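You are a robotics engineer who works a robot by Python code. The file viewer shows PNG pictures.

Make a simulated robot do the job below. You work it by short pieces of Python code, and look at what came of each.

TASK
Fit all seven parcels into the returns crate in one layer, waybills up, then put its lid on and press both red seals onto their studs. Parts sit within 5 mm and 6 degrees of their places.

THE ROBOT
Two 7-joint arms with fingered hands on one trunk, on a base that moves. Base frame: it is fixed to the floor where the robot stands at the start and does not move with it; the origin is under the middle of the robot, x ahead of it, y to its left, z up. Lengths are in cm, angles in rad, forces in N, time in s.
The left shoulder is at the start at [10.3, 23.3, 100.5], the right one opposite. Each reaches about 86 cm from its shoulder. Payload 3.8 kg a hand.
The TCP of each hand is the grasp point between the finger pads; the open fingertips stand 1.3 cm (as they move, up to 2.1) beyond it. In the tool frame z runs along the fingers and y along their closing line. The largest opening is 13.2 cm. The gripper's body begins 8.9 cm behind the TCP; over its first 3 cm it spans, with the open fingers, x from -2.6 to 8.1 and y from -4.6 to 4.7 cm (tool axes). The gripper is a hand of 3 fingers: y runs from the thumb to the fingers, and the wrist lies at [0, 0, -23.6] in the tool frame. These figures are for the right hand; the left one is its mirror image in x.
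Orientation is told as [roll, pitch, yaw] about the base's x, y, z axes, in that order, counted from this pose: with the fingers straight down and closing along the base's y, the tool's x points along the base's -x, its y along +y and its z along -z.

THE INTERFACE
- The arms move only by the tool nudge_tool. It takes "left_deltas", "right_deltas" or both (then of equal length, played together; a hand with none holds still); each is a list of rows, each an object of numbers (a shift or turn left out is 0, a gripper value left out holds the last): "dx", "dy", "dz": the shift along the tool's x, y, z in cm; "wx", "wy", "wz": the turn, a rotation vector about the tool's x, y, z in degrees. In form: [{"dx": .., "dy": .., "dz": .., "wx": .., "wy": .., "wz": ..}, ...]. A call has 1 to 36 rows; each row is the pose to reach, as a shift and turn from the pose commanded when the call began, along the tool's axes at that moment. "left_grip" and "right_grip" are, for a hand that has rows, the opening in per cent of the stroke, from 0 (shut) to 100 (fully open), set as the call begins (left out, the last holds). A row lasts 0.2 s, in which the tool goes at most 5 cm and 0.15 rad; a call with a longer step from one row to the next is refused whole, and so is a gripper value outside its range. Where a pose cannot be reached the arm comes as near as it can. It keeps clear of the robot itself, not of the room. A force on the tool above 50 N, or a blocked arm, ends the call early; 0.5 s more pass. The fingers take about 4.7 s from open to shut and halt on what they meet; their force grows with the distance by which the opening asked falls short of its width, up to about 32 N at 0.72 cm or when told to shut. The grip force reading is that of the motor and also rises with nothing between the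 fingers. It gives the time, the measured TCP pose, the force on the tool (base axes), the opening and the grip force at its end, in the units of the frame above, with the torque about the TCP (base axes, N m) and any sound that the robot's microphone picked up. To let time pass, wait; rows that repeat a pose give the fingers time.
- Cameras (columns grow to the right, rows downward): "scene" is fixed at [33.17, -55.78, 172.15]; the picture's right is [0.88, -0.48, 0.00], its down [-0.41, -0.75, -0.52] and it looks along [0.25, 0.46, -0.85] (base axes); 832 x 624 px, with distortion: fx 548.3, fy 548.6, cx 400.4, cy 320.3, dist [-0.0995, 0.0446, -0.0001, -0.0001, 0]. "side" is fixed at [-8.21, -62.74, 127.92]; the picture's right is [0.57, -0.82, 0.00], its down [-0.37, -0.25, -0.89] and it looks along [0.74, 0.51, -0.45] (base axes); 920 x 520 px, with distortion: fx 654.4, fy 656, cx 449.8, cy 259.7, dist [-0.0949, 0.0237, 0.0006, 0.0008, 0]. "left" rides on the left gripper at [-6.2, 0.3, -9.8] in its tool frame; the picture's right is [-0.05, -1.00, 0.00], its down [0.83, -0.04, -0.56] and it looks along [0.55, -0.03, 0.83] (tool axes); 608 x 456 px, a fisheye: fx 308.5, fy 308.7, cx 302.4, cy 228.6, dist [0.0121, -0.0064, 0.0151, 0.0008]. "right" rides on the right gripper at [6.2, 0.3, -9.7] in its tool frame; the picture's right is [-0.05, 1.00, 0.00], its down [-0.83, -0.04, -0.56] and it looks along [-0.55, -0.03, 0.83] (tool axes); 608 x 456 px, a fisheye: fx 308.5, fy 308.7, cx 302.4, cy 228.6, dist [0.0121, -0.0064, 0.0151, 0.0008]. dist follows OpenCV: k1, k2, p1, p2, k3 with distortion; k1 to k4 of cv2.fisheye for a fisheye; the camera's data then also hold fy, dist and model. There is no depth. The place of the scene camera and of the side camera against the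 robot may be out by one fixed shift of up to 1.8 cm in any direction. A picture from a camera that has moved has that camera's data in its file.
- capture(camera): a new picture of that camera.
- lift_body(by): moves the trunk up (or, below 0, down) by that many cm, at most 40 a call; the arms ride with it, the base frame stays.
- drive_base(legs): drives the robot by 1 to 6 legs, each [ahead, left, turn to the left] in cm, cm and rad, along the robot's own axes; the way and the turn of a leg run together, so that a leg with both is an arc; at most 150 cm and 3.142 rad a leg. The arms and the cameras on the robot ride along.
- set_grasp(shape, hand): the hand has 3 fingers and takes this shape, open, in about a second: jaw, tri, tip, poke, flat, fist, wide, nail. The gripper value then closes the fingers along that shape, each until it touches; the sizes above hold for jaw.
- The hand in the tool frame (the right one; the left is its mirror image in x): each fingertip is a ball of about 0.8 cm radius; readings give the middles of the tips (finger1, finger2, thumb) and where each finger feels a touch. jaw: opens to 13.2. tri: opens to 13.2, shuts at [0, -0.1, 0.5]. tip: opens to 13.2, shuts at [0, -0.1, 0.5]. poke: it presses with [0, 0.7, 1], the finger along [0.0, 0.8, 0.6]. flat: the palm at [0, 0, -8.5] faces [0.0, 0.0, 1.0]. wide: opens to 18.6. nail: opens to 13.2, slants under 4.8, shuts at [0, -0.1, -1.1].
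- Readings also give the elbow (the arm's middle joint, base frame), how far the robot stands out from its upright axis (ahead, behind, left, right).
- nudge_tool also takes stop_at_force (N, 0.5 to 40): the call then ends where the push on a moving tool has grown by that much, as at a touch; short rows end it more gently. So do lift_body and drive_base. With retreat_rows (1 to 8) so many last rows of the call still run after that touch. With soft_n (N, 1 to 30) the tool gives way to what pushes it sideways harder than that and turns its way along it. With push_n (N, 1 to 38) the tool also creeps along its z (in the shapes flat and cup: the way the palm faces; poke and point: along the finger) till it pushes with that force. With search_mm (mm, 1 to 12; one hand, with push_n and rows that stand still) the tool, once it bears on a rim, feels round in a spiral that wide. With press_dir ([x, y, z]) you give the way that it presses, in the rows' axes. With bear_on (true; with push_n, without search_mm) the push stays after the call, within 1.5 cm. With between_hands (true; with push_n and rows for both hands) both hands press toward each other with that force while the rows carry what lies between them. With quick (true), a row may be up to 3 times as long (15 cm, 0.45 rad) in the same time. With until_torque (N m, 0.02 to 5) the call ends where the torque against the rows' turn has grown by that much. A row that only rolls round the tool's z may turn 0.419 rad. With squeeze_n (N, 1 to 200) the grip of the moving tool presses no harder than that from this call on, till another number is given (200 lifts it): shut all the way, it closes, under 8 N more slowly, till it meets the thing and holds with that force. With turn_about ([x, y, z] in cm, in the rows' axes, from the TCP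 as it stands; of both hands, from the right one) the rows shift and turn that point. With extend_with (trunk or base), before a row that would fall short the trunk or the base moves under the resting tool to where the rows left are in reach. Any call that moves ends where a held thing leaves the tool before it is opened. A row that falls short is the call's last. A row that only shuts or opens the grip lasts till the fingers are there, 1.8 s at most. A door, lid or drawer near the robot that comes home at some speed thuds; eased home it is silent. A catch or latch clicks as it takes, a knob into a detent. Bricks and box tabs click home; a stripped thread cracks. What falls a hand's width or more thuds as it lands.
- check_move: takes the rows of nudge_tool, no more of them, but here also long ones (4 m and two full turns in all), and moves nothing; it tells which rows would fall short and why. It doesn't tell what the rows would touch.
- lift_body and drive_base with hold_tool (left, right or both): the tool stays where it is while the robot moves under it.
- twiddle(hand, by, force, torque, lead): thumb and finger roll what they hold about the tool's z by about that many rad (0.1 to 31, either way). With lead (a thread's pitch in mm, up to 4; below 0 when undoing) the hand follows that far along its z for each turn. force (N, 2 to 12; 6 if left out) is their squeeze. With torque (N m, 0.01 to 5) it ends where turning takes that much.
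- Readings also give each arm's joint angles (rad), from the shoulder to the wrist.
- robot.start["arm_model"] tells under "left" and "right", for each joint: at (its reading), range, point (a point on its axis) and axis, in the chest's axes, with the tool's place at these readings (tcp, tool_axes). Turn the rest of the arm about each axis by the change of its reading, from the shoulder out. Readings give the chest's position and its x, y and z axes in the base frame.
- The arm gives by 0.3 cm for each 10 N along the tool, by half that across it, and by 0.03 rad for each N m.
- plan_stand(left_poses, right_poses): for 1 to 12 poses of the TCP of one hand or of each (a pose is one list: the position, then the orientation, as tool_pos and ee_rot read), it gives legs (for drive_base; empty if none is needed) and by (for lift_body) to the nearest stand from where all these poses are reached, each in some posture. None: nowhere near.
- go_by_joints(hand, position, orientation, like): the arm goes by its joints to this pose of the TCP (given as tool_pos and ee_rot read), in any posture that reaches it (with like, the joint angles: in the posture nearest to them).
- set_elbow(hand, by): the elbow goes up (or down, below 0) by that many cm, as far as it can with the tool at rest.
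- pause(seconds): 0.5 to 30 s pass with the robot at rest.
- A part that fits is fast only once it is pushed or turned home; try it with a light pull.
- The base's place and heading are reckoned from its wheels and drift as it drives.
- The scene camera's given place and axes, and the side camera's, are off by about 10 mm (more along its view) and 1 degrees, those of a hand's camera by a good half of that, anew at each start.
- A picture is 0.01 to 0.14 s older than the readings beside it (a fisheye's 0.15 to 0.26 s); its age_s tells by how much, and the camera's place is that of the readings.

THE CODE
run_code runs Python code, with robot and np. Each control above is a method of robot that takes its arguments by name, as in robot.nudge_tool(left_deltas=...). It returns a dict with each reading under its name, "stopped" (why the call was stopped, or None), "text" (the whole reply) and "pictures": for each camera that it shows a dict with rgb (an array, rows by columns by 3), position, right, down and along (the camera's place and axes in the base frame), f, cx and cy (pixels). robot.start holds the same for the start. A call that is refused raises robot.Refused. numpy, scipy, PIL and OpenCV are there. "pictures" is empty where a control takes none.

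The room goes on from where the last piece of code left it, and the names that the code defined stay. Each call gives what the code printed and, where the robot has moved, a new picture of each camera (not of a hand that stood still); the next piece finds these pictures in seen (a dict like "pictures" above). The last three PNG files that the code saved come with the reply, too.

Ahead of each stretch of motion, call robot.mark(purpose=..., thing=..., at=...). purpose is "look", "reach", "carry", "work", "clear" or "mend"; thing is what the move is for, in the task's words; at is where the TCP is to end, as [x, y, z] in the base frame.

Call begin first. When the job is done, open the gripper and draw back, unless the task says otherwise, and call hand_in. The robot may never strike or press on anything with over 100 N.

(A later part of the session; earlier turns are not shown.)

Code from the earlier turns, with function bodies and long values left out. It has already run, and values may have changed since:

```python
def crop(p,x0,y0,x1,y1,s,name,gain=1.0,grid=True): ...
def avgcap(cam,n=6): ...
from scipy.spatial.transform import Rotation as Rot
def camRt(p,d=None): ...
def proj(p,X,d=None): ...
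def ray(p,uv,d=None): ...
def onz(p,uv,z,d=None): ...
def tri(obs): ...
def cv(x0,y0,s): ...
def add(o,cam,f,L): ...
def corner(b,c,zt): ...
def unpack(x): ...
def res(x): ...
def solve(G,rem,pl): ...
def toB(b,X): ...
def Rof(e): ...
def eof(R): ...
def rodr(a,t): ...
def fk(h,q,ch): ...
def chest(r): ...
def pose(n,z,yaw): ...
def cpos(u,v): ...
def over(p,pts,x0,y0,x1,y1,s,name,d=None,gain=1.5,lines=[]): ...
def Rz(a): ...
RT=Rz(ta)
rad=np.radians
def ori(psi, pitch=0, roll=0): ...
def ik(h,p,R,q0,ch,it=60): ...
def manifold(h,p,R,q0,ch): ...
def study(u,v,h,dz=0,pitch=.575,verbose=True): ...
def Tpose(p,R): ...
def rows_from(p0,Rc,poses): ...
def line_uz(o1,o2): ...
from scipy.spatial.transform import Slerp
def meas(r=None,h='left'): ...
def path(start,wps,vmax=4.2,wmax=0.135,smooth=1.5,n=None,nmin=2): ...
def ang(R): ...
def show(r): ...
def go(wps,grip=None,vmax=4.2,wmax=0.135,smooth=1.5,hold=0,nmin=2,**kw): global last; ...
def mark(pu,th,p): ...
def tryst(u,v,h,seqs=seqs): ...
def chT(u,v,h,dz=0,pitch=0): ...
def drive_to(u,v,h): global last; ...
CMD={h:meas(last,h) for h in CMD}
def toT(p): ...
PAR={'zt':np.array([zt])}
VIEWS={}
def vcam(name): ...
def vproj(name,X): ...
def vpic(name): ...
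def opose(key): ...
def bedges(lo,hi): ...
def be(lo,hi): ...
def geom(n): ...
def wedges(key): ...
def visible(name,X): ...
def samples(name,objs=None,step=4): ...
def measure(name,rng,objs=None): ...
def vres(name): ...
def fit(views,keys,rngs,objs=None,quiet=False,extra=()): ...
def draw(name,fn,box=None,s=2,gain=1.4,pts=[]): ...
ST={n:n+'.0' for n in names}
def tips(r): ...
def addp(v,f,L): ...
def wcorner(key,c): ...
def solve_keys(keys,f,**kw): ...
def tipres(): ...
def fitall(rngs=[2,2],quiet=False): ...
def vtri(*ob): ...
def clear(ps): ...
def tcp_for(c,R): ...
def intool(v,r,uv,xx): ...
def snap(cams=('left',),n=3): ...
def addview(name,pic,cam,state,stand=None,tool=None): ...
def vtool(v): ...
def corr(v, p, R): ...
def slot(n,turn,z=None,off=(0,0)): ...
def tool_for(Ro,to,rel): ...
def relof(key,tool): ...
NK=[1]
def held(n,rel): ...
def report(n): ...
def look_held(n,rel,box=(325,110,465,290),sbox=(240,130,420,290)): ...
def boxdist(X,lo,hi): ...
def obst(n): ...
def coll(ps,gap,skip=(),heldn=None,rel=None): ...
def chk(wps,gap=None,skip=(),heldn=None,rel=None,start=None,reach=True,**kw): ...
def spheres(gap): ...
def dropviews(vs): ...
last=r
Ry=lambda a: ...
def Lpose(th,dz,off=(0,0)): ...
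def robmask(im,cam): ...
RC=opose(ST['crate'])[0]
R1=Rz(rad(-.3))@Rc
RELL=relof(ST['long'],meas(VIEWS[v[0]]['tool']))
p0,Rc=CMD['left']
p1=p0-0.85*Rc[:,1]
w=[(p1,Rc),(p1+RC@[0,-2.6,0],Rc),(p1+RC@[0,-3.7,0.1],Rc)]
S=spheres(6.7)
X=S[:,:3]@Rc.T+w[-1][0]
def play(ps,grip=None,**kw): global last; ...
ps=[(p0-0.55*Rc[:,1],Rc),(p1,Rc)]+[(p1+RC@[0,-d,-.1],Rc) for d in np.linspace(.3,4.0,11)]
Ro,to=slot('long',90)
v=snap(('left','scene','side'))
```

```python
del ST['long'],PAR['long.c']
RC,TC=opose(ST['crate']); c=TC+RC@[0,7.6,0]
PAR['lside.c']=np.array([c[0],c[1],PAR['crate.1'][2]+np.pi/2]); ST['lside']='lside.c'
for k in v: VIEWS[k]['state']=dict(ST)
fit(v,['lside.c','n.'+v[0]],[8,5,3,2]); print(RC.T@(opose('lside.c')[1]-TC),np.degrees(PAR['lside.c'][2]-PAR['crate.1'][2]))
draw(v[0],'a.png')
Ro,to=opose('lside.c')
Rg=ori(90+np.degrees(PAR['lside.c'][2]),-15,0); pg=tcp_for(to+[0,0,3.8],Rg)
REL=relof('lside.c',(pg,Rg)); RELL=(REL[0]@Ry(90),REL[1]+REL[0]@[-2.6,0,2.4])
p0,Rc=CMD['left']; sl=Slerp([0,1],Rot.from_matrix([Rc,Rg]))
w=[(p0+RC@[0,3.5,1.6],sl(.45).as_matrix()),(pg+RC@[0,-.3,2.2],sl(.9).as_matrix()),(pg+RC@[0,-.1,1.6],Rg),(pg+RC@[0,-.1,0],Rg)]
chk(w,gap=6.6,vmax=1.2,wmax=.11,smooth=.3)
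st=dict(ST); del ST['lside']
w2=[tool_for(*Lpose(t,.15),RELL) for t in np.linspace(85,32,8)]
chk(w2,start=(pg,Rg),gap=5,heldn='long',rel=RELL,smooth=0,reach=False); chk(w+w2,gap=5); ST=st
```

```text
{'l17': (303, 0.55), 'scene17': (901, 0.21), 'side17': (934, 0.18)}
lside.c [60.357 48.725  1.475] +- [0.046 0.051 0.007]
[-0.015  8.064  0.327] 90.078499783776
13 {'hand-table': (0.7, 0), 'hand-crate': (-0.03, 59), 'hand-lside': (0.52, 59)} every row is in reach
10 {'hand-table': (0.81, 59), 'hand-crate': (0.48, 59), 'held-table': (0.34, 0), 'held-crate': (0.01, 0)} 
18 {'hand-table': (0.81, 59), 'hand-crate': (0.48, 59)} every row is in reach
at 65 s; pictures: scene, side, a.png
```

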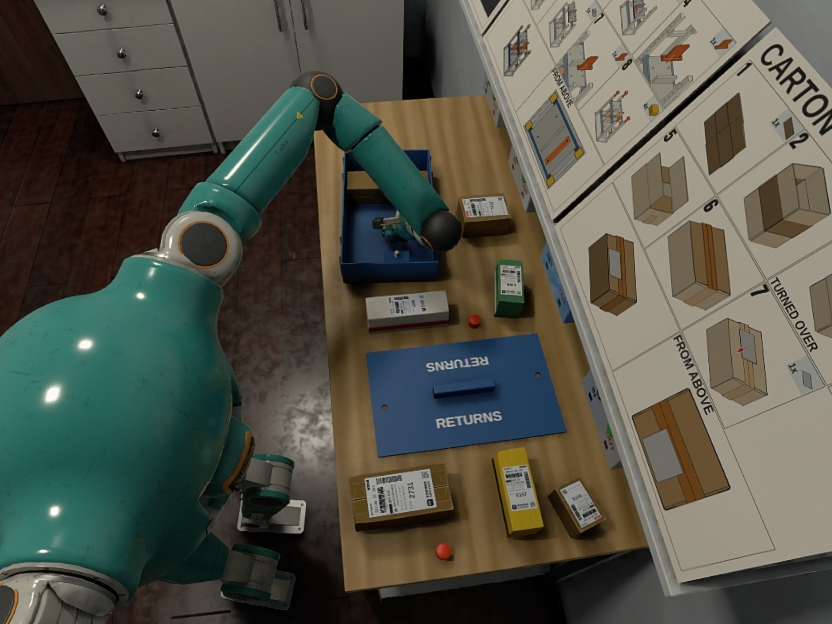

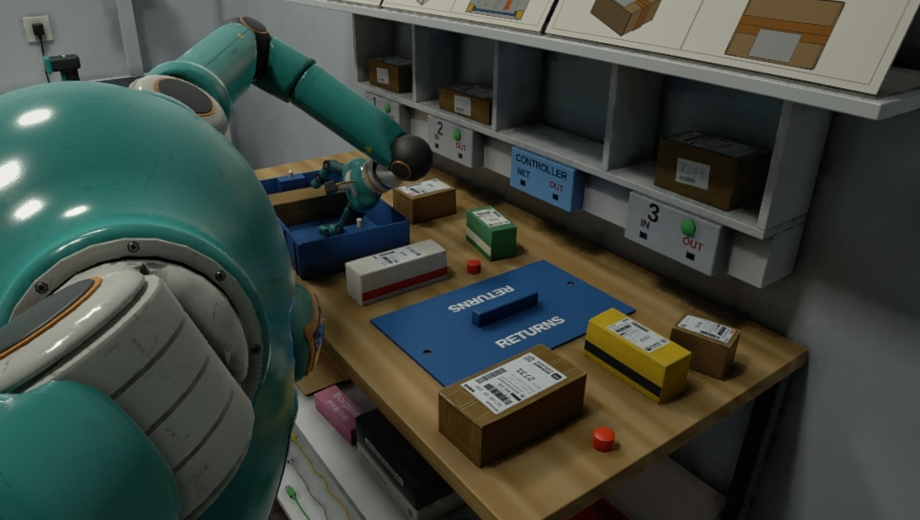

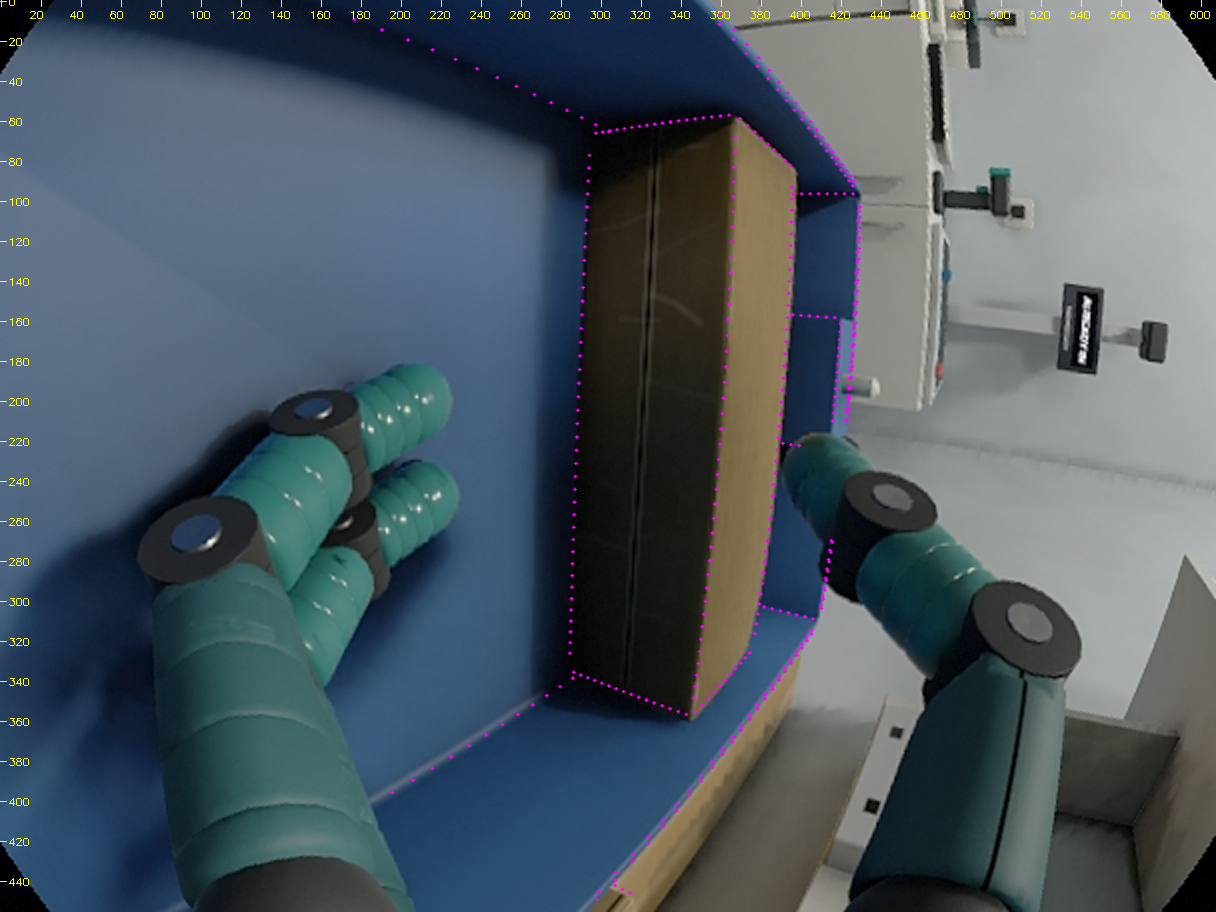

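```python
pq=pg+RC@[0,-.55,0]
w=[(p0+RC@[0,3.5,1.6],sl(.45).as_matrix()),(pq+[0,0,2.8],sl(.9).as_matrix()),(pq+[0,0,2.5],Rg)]
r=go(w,vmax=1.2,wmax=.11,smooth=.3)
v=snap(('left','scene','side')); fit(v+['l17'],['lside.c','n.'+v[0],'n.l17'],[8,5,3,2]); pv,Rv=vtool(v[0]); print(pv-CMD['left'][0],ang(Rv))
print(RC.T@(opose('lside.c')[1]-TC),np.degrees(PAR['lside.c'][2]-PAR['crate.1'][2]),(np.array(last['left_fingertips'])@Rv.T+pv-TC)@RC)
draw(v[0],'a.png')
```

```text
t 67.8 stopped None | p [60.4 48.1 85.2] ori [174.81 -14.67   0.17] | cmd-p [ 0.02  0.01 -0.09] F [ 0.1 -0.4 -0.4] gap 6.69 0.1
   tips [[-1.27, 4.18, 0.53], [1.19, 4.18, 0.5], [-0.07, -4.35, 0.37]] q [1.513, 2.014, -1.559, 1.386, -1.18, 1.449, 1.353] elbow [ 39.  41. 118.] chest [15.05, -17.46, 108.37]
    left joints allow a turn about the tool's z of [4.363, -1.571]
    stops so far 1
{'l18': (510, 0.34), 'scene18': (1003, 0.22), 'side18': (975, 0.2), 'l17': (305, 0.5)}
lside.c [60.464 48.722  1.474] +- [0.016 0.018 0.002]
[-0.013 -0.045 -0.015] [174.656 -14.818   0.473]
[0.091 8.07  0.327] 89.97841161524573 [[-1.257  3.237  6.854]
 [ 1.129  3.245  6.254]
 [-0.069 11.77   6.77 ]]
at 68 s; pictures: scene, left, side, a.png
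```

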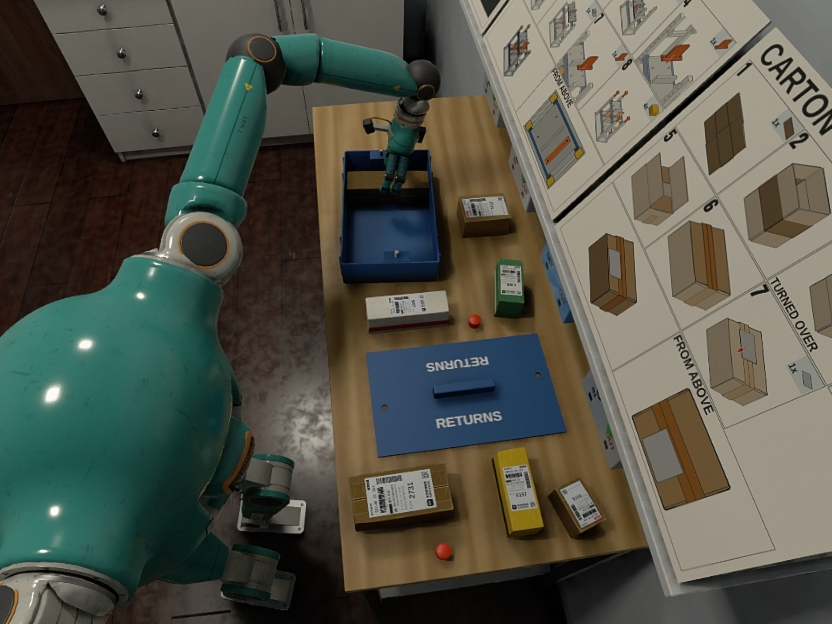

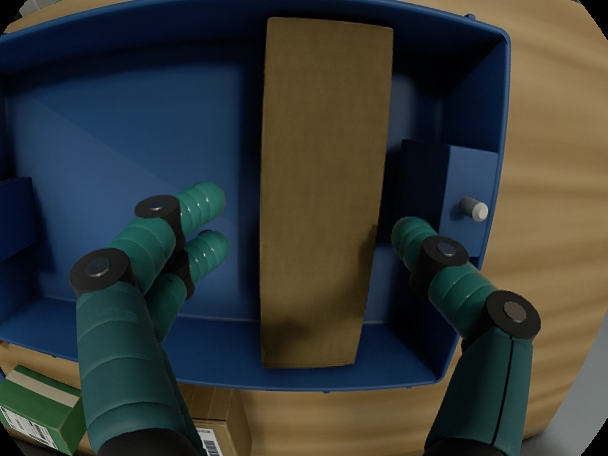

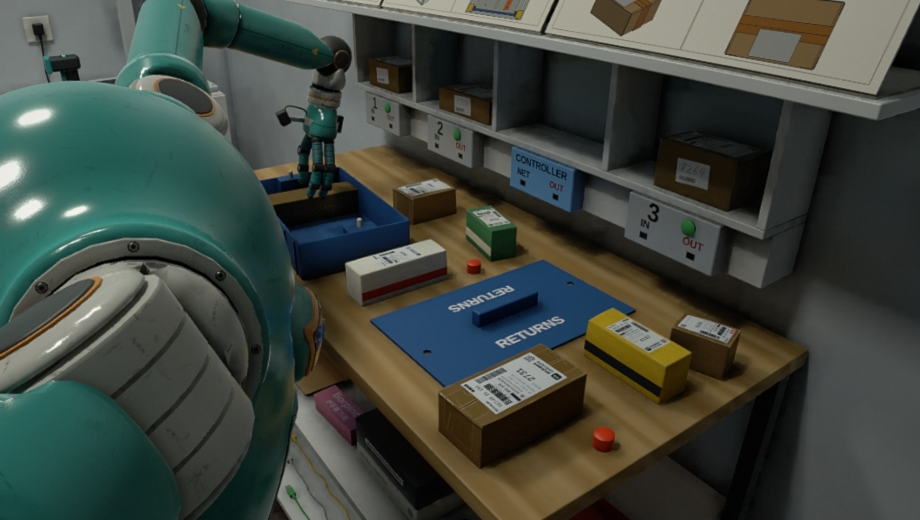

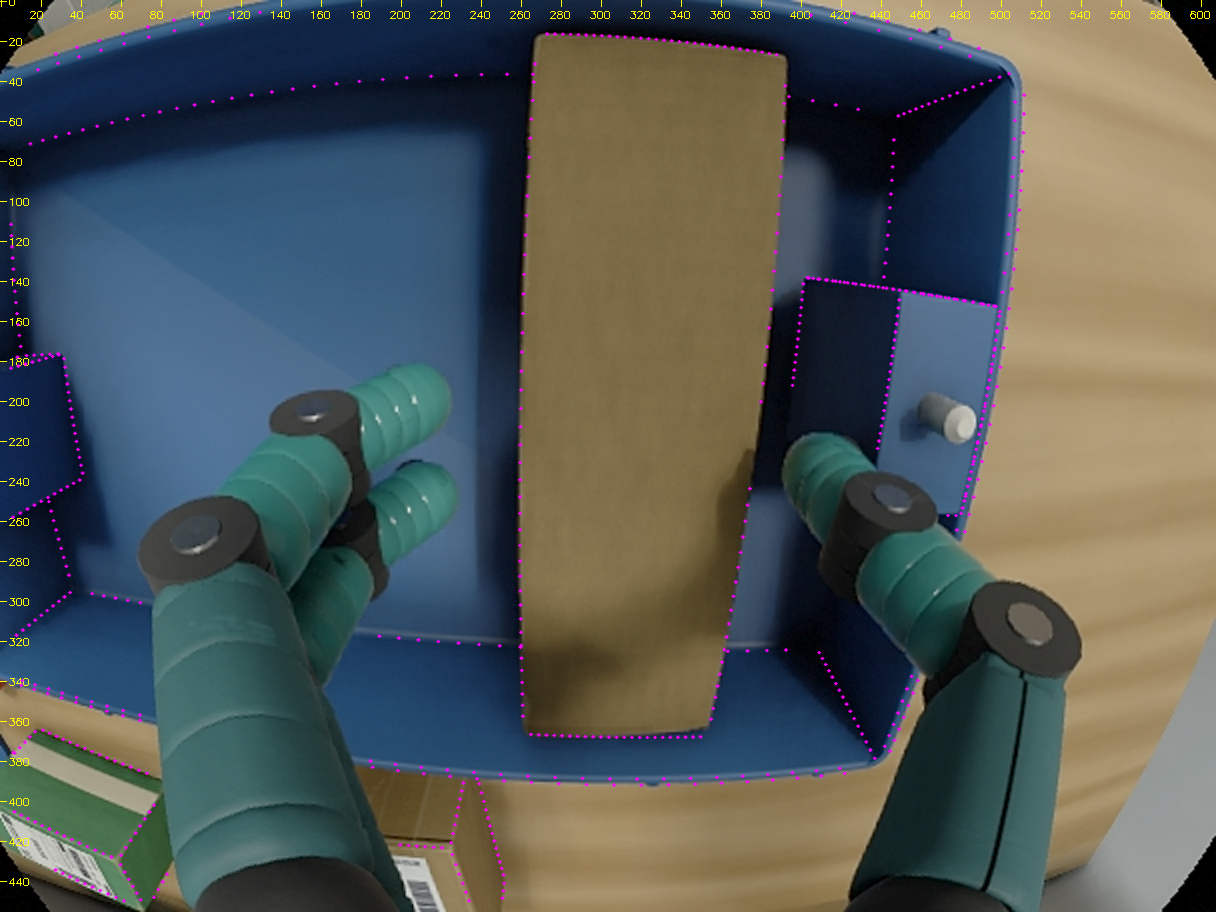

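```python
p0,Rc=CMD['left']; p1=p0+RC@[.1,0,-2.4]
r=go([(p1,Rc)],vmax=.6,stop_at_force=6)
if not r['stopped']:
    p2=p1+RC@[0,.5,0]
    r=play([(p1+RC@[0,.3,0],Rc)]+[(p2,Rc)]*9,grip=0)
    PAR['lside.c2']=PAR['lside.c'].copy(); ST['lside']='lside.c2'
    v=snap(('left','scene','side')); fit(v,['lside.c2','n.'+v[0]],[8,5,3,2]); pv,Rv=vtool(v[0]); print(pv-CMD['left'][0],ang(Rv))
    print(RC.T@(opose('lside.c2')[1]-TC),np.degrees(PAR['lside.c2'][2]-PAR['crate.1'][2]),(np.array(last['left_fingertips'])@Rv.T+pv-TC)@RC)
    draw(v[0],'a.png')
```

```text
t 69.7 stopped None | p [60.8  47.99 82.88] ori [174.76 -14.61   0.4 ] | cmd-p [-0.28  0.12 -0.17] F [ 0.3 -2.6  3.1] gap 6.65 0.0
   tips [[-1.27, 4.18, 0.53], [1.19, 4.18, 0.5], [0.02, -4.25, 0.5]] q [1.478, 1.984, -1.583, 1.386, -1.173, 1.381, 1.361] elbow [ 40.  41. 117.] chest [15.03, -17.5, 108.37]
    left_touch [None, None, [0.04, -5.68, -1.74]]
    left joints allow a turn about the tool's z of [4.363, -1.571]
    stops so far 1
t 71.8 stopped None | p [60.59 48.77 82.71] ori [174.76 -14.67   0.34] | cmd-p [-0.02 -0.16  0.  ] F [ 0.5  0.7 -0.7] gap 4.99 26.1
   tips [[-1.2, 2.93, 0.51], [1.2, 2.92, 0.47], [-0.03, -3.7, 0.39]] q [1.471, 1.977, -1.588, 1.358, -1.161, 1.381, 1.335] elbow [ 40.  41. 117.] chest [15.06, -17.46, 108.37]
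    left_mean force [-0.41, -1.16, 1.22]
    left_touch [[-1.23, 2.43, 0.51], [1.19, 2.34, 0.47], [0.07, -3.25, 0.39]]
    right_mean force [0.17, -0.03, -0.09]
    left joints allow a turn about the tool's z of [4.189, -1.571]
    stops so far 1
{'l19': (289, 0.33), 'scene19': (929, 0.22), 'side19': (950, 0.23)}
lside.c2 [60.472 48.972  1.473] +- [0.038 0.024 0.002]
[-0.018  0.123 -0.212] [174.769 -14.581   0.265]
[0.075 8.32  0.327] 89.93927662606059 [[-1.098  5.15   4.273]
 [ 1.235  5.173  3.708]
 [ 0.036 11.786  4.125]]
at 72 s; pictures: scene, left, side, a.png
```

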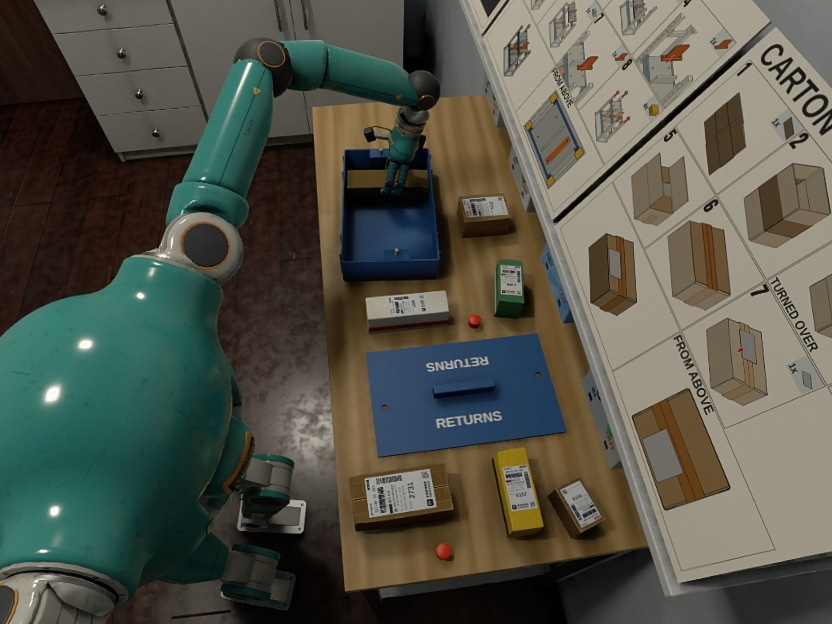

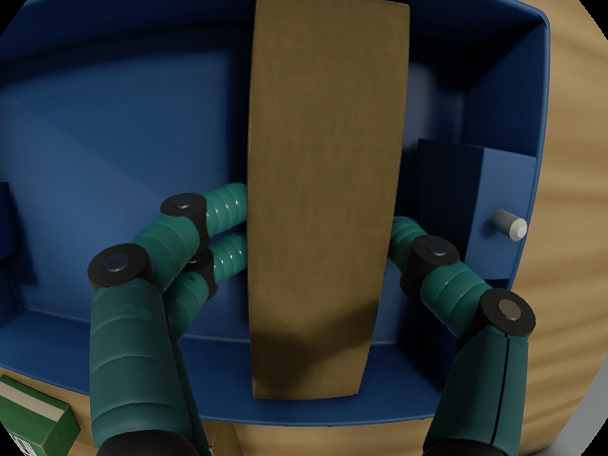

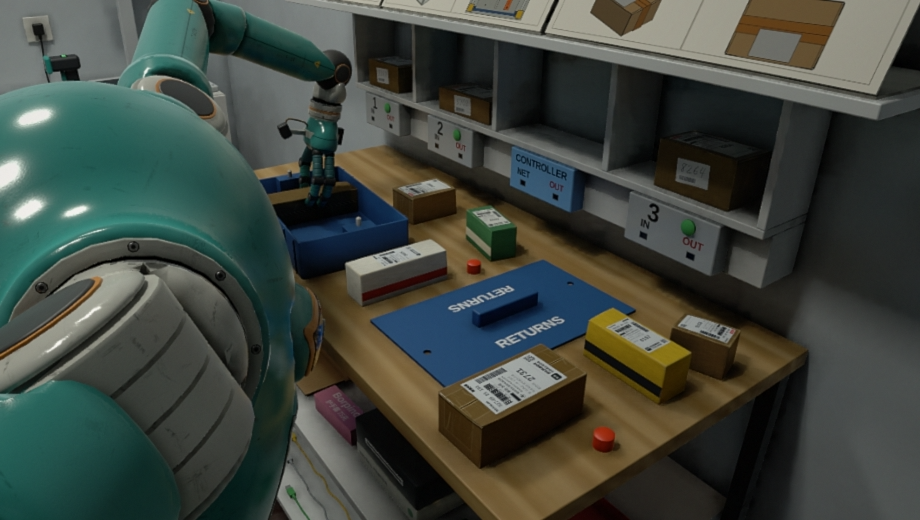

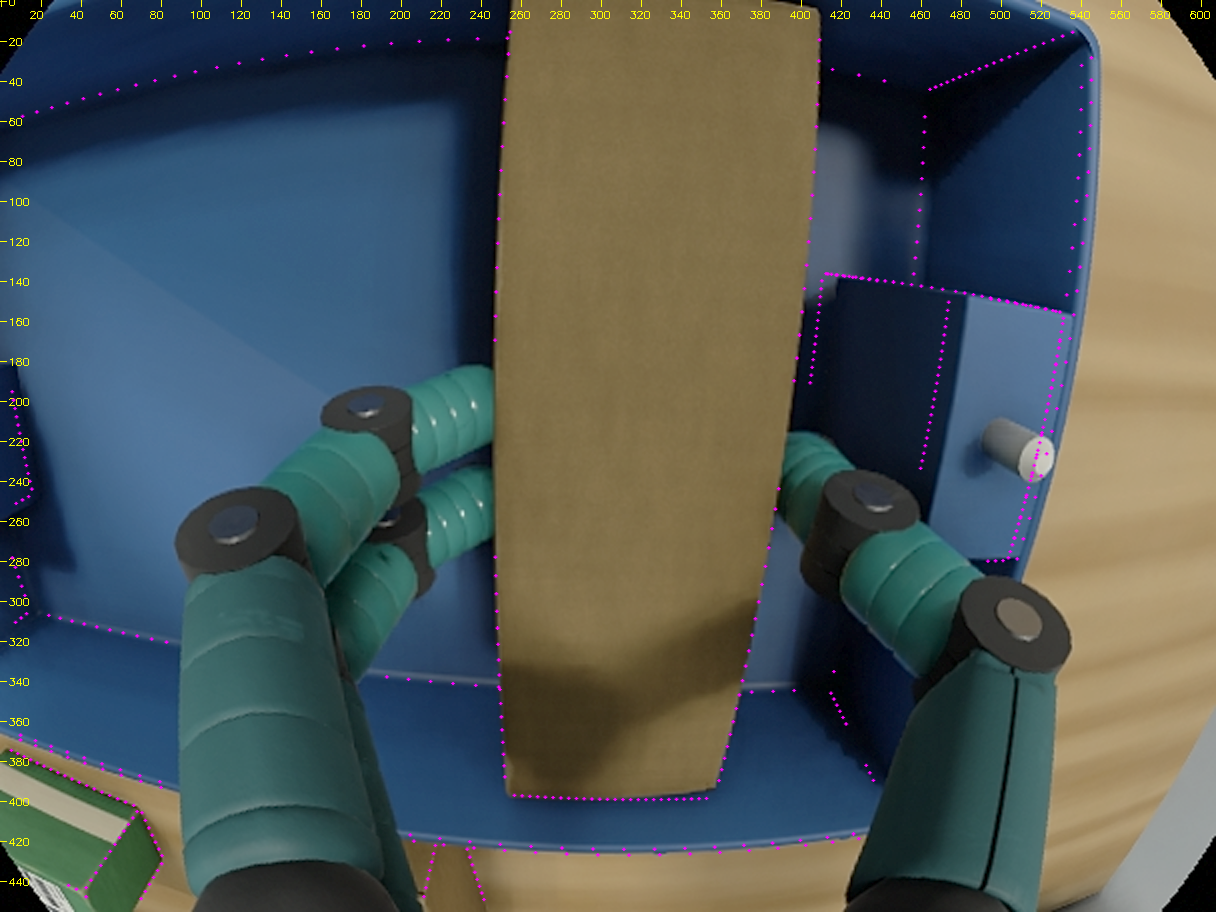

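```python
def newkey(n):
    old=ST[n]; key='%s.%s%d'%(n,'c' if '.c' in old else 'k',NK[0]); NK[0]+=1; PAR[key]=PAR[old].copy(); ST[n]=key; return key
kc=newkey('crate'); PAR[kc][1]+=.35
for k in v: VIEWS[k]['state']=dict(ST)
fit(v,[kc,'lside.c2','n.'+v[0]],[8,5,3,2]); RC,TC=opose(kc)
pv,Rv=vtool(v[0]); print(pv-CMD['left'][0],ang(Rv)); print(RC.T@(opose('lside.c2')[1]-TC))
REL=relof('lside.c2',(pv,Rv)); RELL=(REL[0]@Ry(90),REL[1]+REL[0]@[-2.6,0,2.4])
del ST['lside']
w=[corr(v[0],*tool_for(*Lpose(t,.4,off=(0,o)),RELL)) for t,o in zip(np.linspace(86,31,8),np.linspace(.3,0,8))]
chk(w,gap=5,heldn='long',rel=RELL,smooth=0,wmax=.09)
r=go(w,smooth=0,wmax=.09,vmax=1)
v=look_held('long',RELL)
```

```text
{'l19': (391, 0.35), 'scene19': (997, 0.2), 'side19': (966, 0.2)}
crate.k4 [59.614 41.205 -0.092] +- [0.019 0.023 0.001]
lside.c2 [60.468 49.031  1.473] +- [0.041 0.027 0.002]
[-0.102  0.183 -0.155] [174.816 -14.603   0.28 ]
[0.131 7.872 0.327]
14 {'hand-crate': (0.64, 59), 'held-table': (0.47, 0), 'held-crate': (0.14, 0), 'hand-table': (0.97, 59)} every row is in reach
t 75.1 stopped None | p [59.95 43.5  83.08] ori [-172.87   -7.16   59.82] | cmd-p [0.03 0.11 0.01] F [-0.3 -0.6 -2.2] gap 4.96 26.3
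   tips [[-1.16, 3.05, 0.51], [1.17, 2.95, 0.5], [-0.03, -3.7, 0.39]] q [1.492, 1.745, -1.616, 1.995, -2.119, 1.869, 2.552] elbow [ 46.  39. 113.] chest [15.07, -17.47, 108.35]
    left_touch [[-1.24, 2.49, 0.43], [1.16, 2.55, 0.5], [-0.07, -3.14, 0.4]]
    left joints allow a turn about the tool's z of [5.585, -0.349]
    stops so far 1
{'l20': (217, 0.39), 'scene20': (916, 0.19), 'side20': (935, 0.2)}
long.h5 [59.672 43.882  1.494 80.193 -0.518  0.053] +- [0.068 0.086 0.007 0.027 0.02  0.003]
long off [-0.19  0.07] z 2.17 yaw 1.08 lean(u,v) [ 0.3 28.5]
n [ 0.06  -0.048  0.109  0.001 -0.002 -0.001] d [-0.288  0.054  0.021  0.066  0.024 -0.001]
at 75 s; pictures: scene, left, side, a.png, b.png, c.png
```

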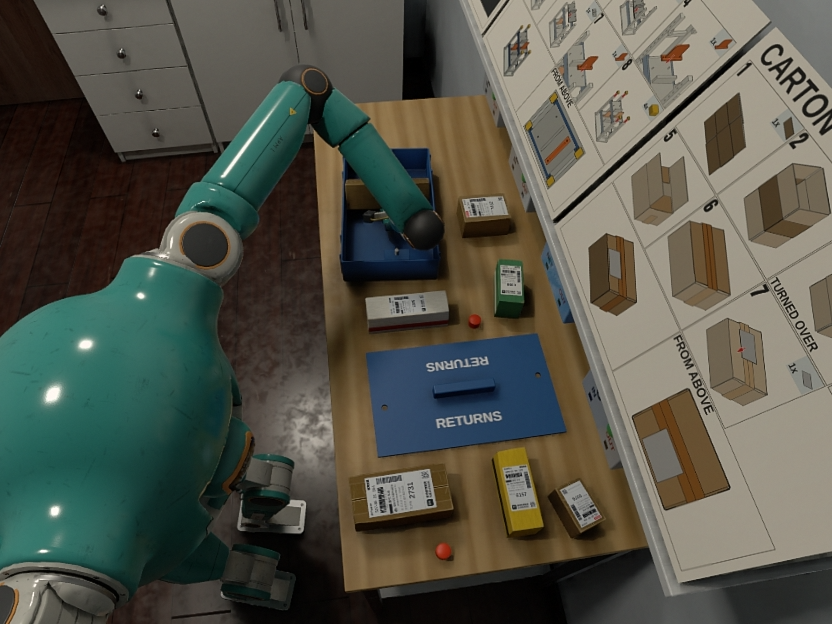

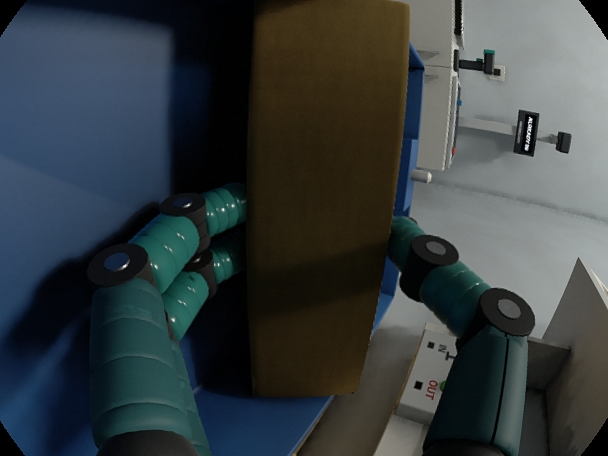

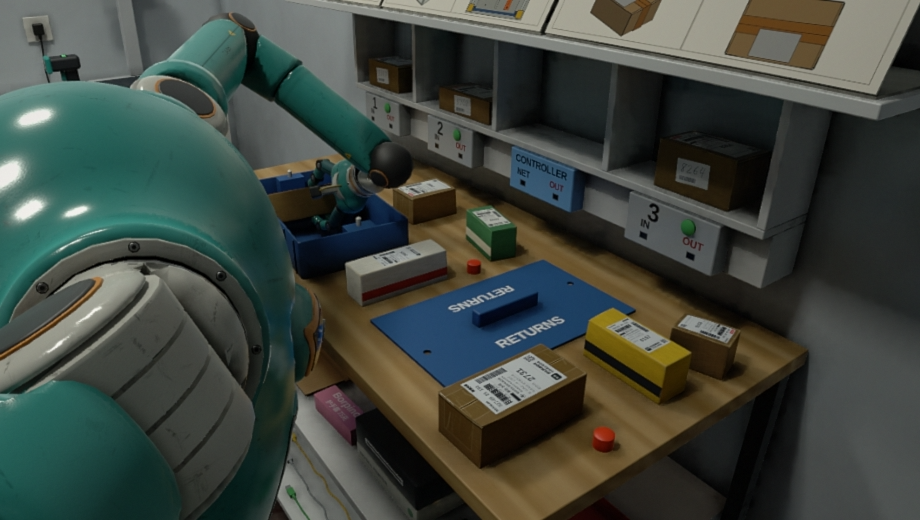

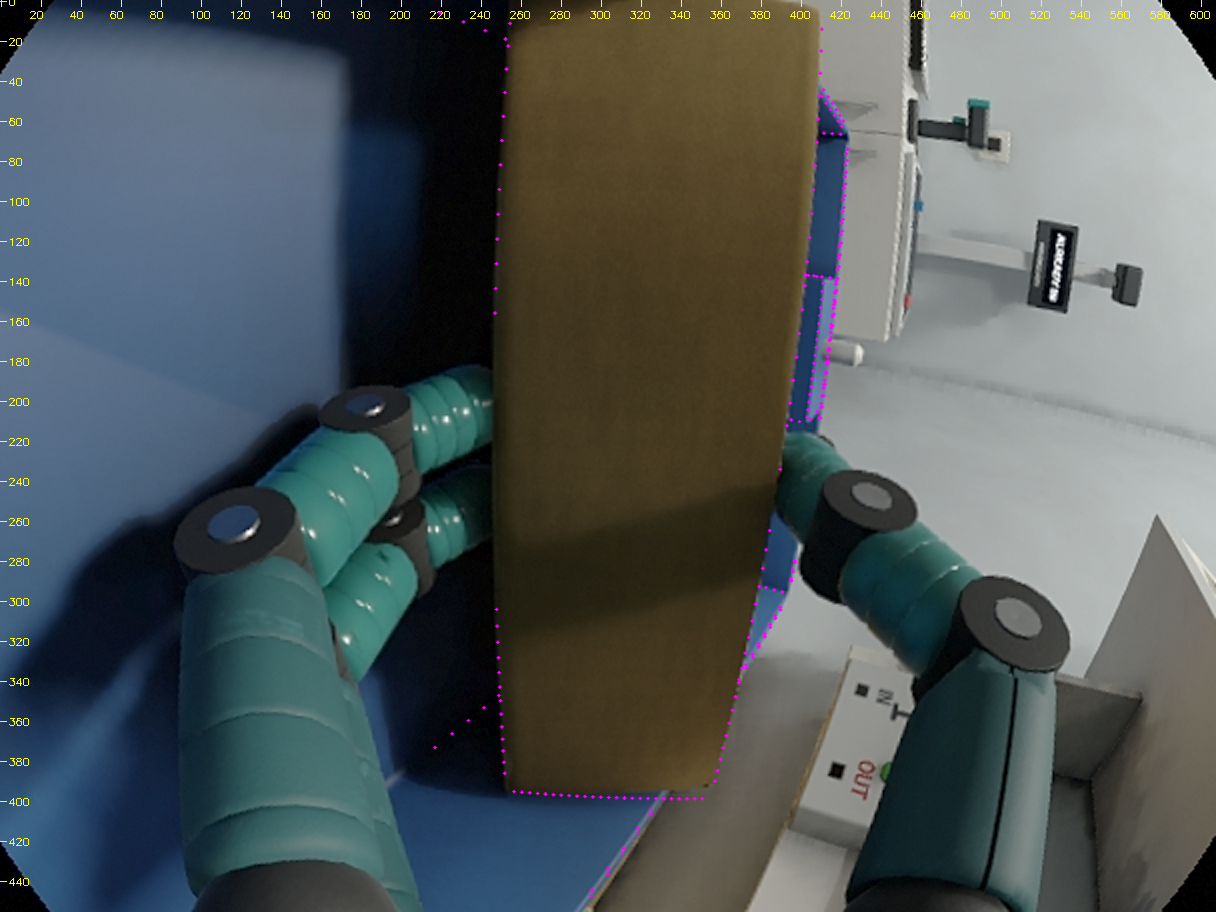

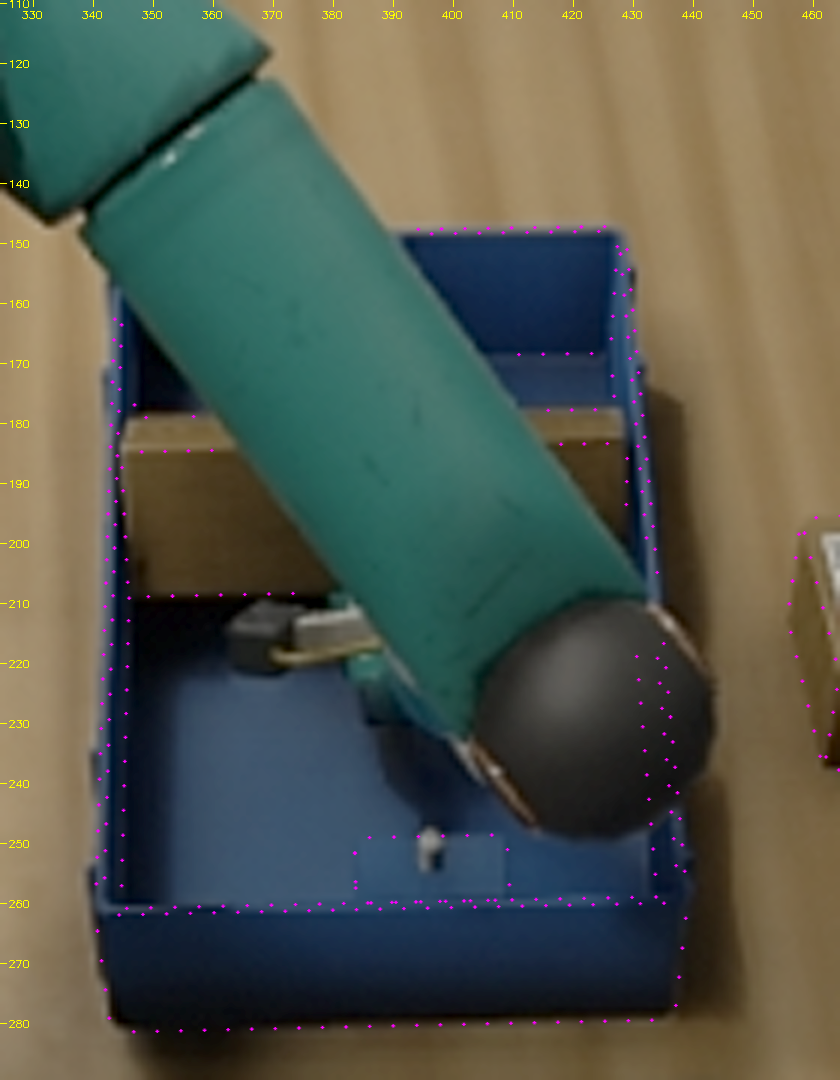

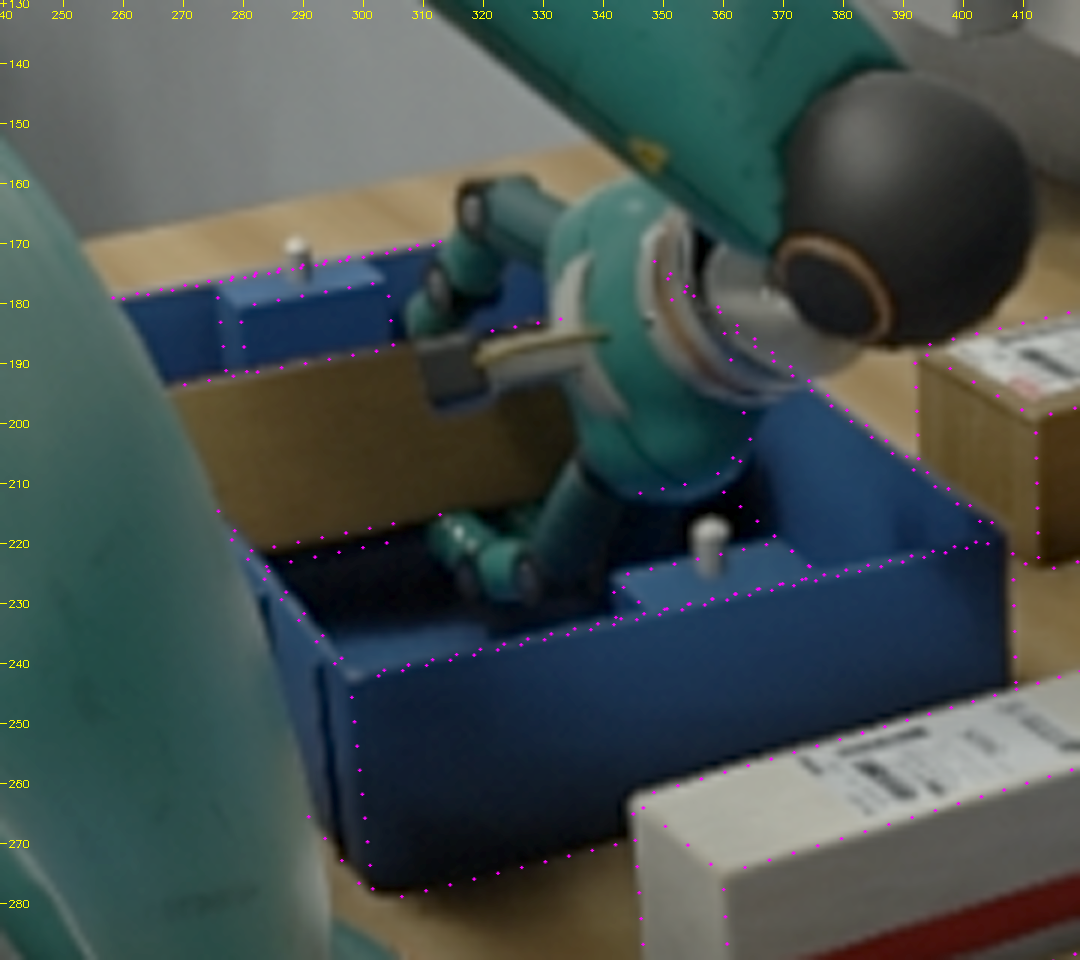

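```python
p0,Rc=CMD['left']; R1=Rz(rad(-.5))@Rc; p1=p0+RC@[.15,.22,0]
r=go([(p1+[0,0,-.1],R1),(p1+[0,0,-.9],R1)],vmax=.22,smooth=0,stop_at_force=3)
p0,Rc=CMD['left']
ps=[(p0+RC@[0,-.05,.12],Rc),(p0+RC@[0,-.2,.3],Rc)]+[(p0+RC@[0,-d,.38],Rc) for d in np.linspace(.5,3.0,8)]
print(coll(ps[2:],5.9,skip=['long']))
S=spheres(5.9); X=S[:,:3]@Rc.T+ps[-1][0]; print(np.min([boxdist((X-TC)@RC,lo,hi)-S[:,3] for lo,hi in obst('crate')],0).round(1))
```

```text
t 76.7 stopped stopped in row 6 (left hand): the force on the tool changed by as much as was asked; the commanded pose now lies on the row's line, as far along as the tool got | p [60.15 43.79 82.71] ori [-172.87   -7.16   59.82] | cmd-p [0. 0. 0.] F [-0.4  0.5  1.7] gap 4.96 25.8
   tips [[-1.19, 2.96, 0.47], [1.26, 2.9, 0.5], [-0.03, -3.7, 0.39]] q [1.484, 1.738, -1.616, 1.979, -2.124, 1.859, 2.548] elbow [ 46.  39. 113.] chest [15.06, -17.48, 108.35]
    left_touch [[-1.18, 2.39, 0.51], [1.19, 2.43, 0.54], [-0.01, -3.19, 0.35]]
    left joints allow a turn about the tool's z of [5.585, -0.349]
    stops so far 1
    stopped in row 6 (left hand) the force on the tool changed by as much as was asked; the commanded pose now lies on the row's line, as far along as the tool got
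{'hand-table': (0.59, 7), 'hand-crate': (0.26, 7)}
[0.6 0.6 0.6 0.7 1.  1.3 1.6 3.  3.2 0.3 0.3 0.3 0.4 0.7 1.  1.3 2.7 3.7 6.9 7.4 7.9 8.2 8.3 8.4 8.7 8.4 8.1 0.6 4.2 1.1 2.8 7.  3.4 1.8 2.5]
at 77 s; pictures: scene, left, side
```

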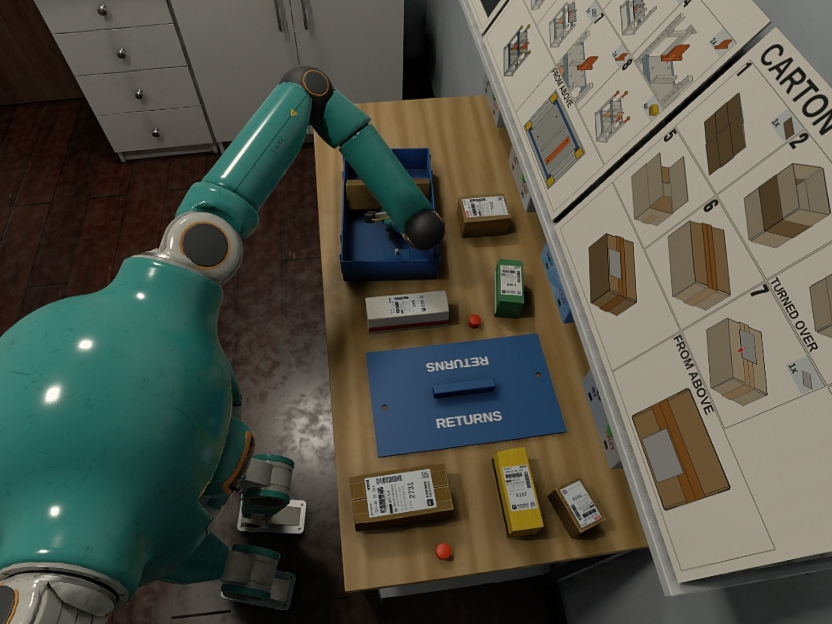

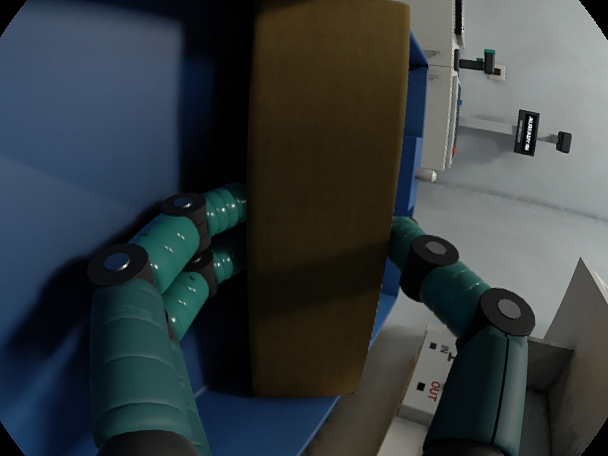

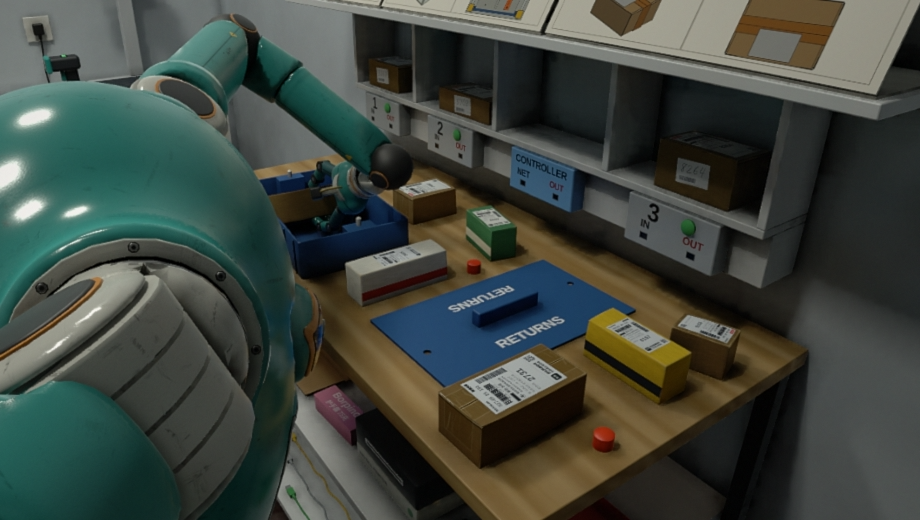

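```python
ps=[(p0+RC@[0,0,.3],Rc),(p0+RC@[0,-.1,.62],Rc)]+[(p0+RC@[0,-d,.68],Rc) for d in np.linspace(.35,2.7,8)]
r=play(ps,grip=45)
Ro,to=slot('long',90); PAR['long.c']=np.array([to[0],to[1],PAR[kc][2]+np.pi/2]); ST['long']='long.c'; kc=newkey('crate')
v=snap(('left','scene','side')); fit(v,[kc,'long.c','n.'+v[0]],[10,6,4,2]); report('long'); draw(v[0],'a.png')
```

```text
t 79.1 stopped None | p [59.91 41.02 83.24] ori [-173.55   -7.33   59.7 ] | cmd-p [-0.01  0.09  0.15] F [ 0.5 -0.5  0.4] gap 5.94 0.1
   tips [[-1.16, 3.69, 0.53], [1.12, 3.88, 0.58], [-0.01, -3.85, 0.39]] q [1.497, 1.71, -1.585, 2.037, -2.091, 1.932, 2.597] elbow [ 47.  38. 112.] chest [15.06, -17.47, 108.35]
    left joints allow a turn about the tool's z of [5.585, -0.349]
    stops so far 1
{'l21': (331, 0.46), 'scene21': (920, 0.2), 'side21': (942, 0.2)}
crate.k6 [59.615 41.205 -0.092] +- [0.022 0.028 0.002]
long.c [59.773 44.244  1.472] +- [0.047 0.057 0.006]
long off [-0.12  0.44] z 0.33 yaw -0.38 lean(u,v) [0. 0.]
at 79 s; pictures: scene, left, side, a.png
```

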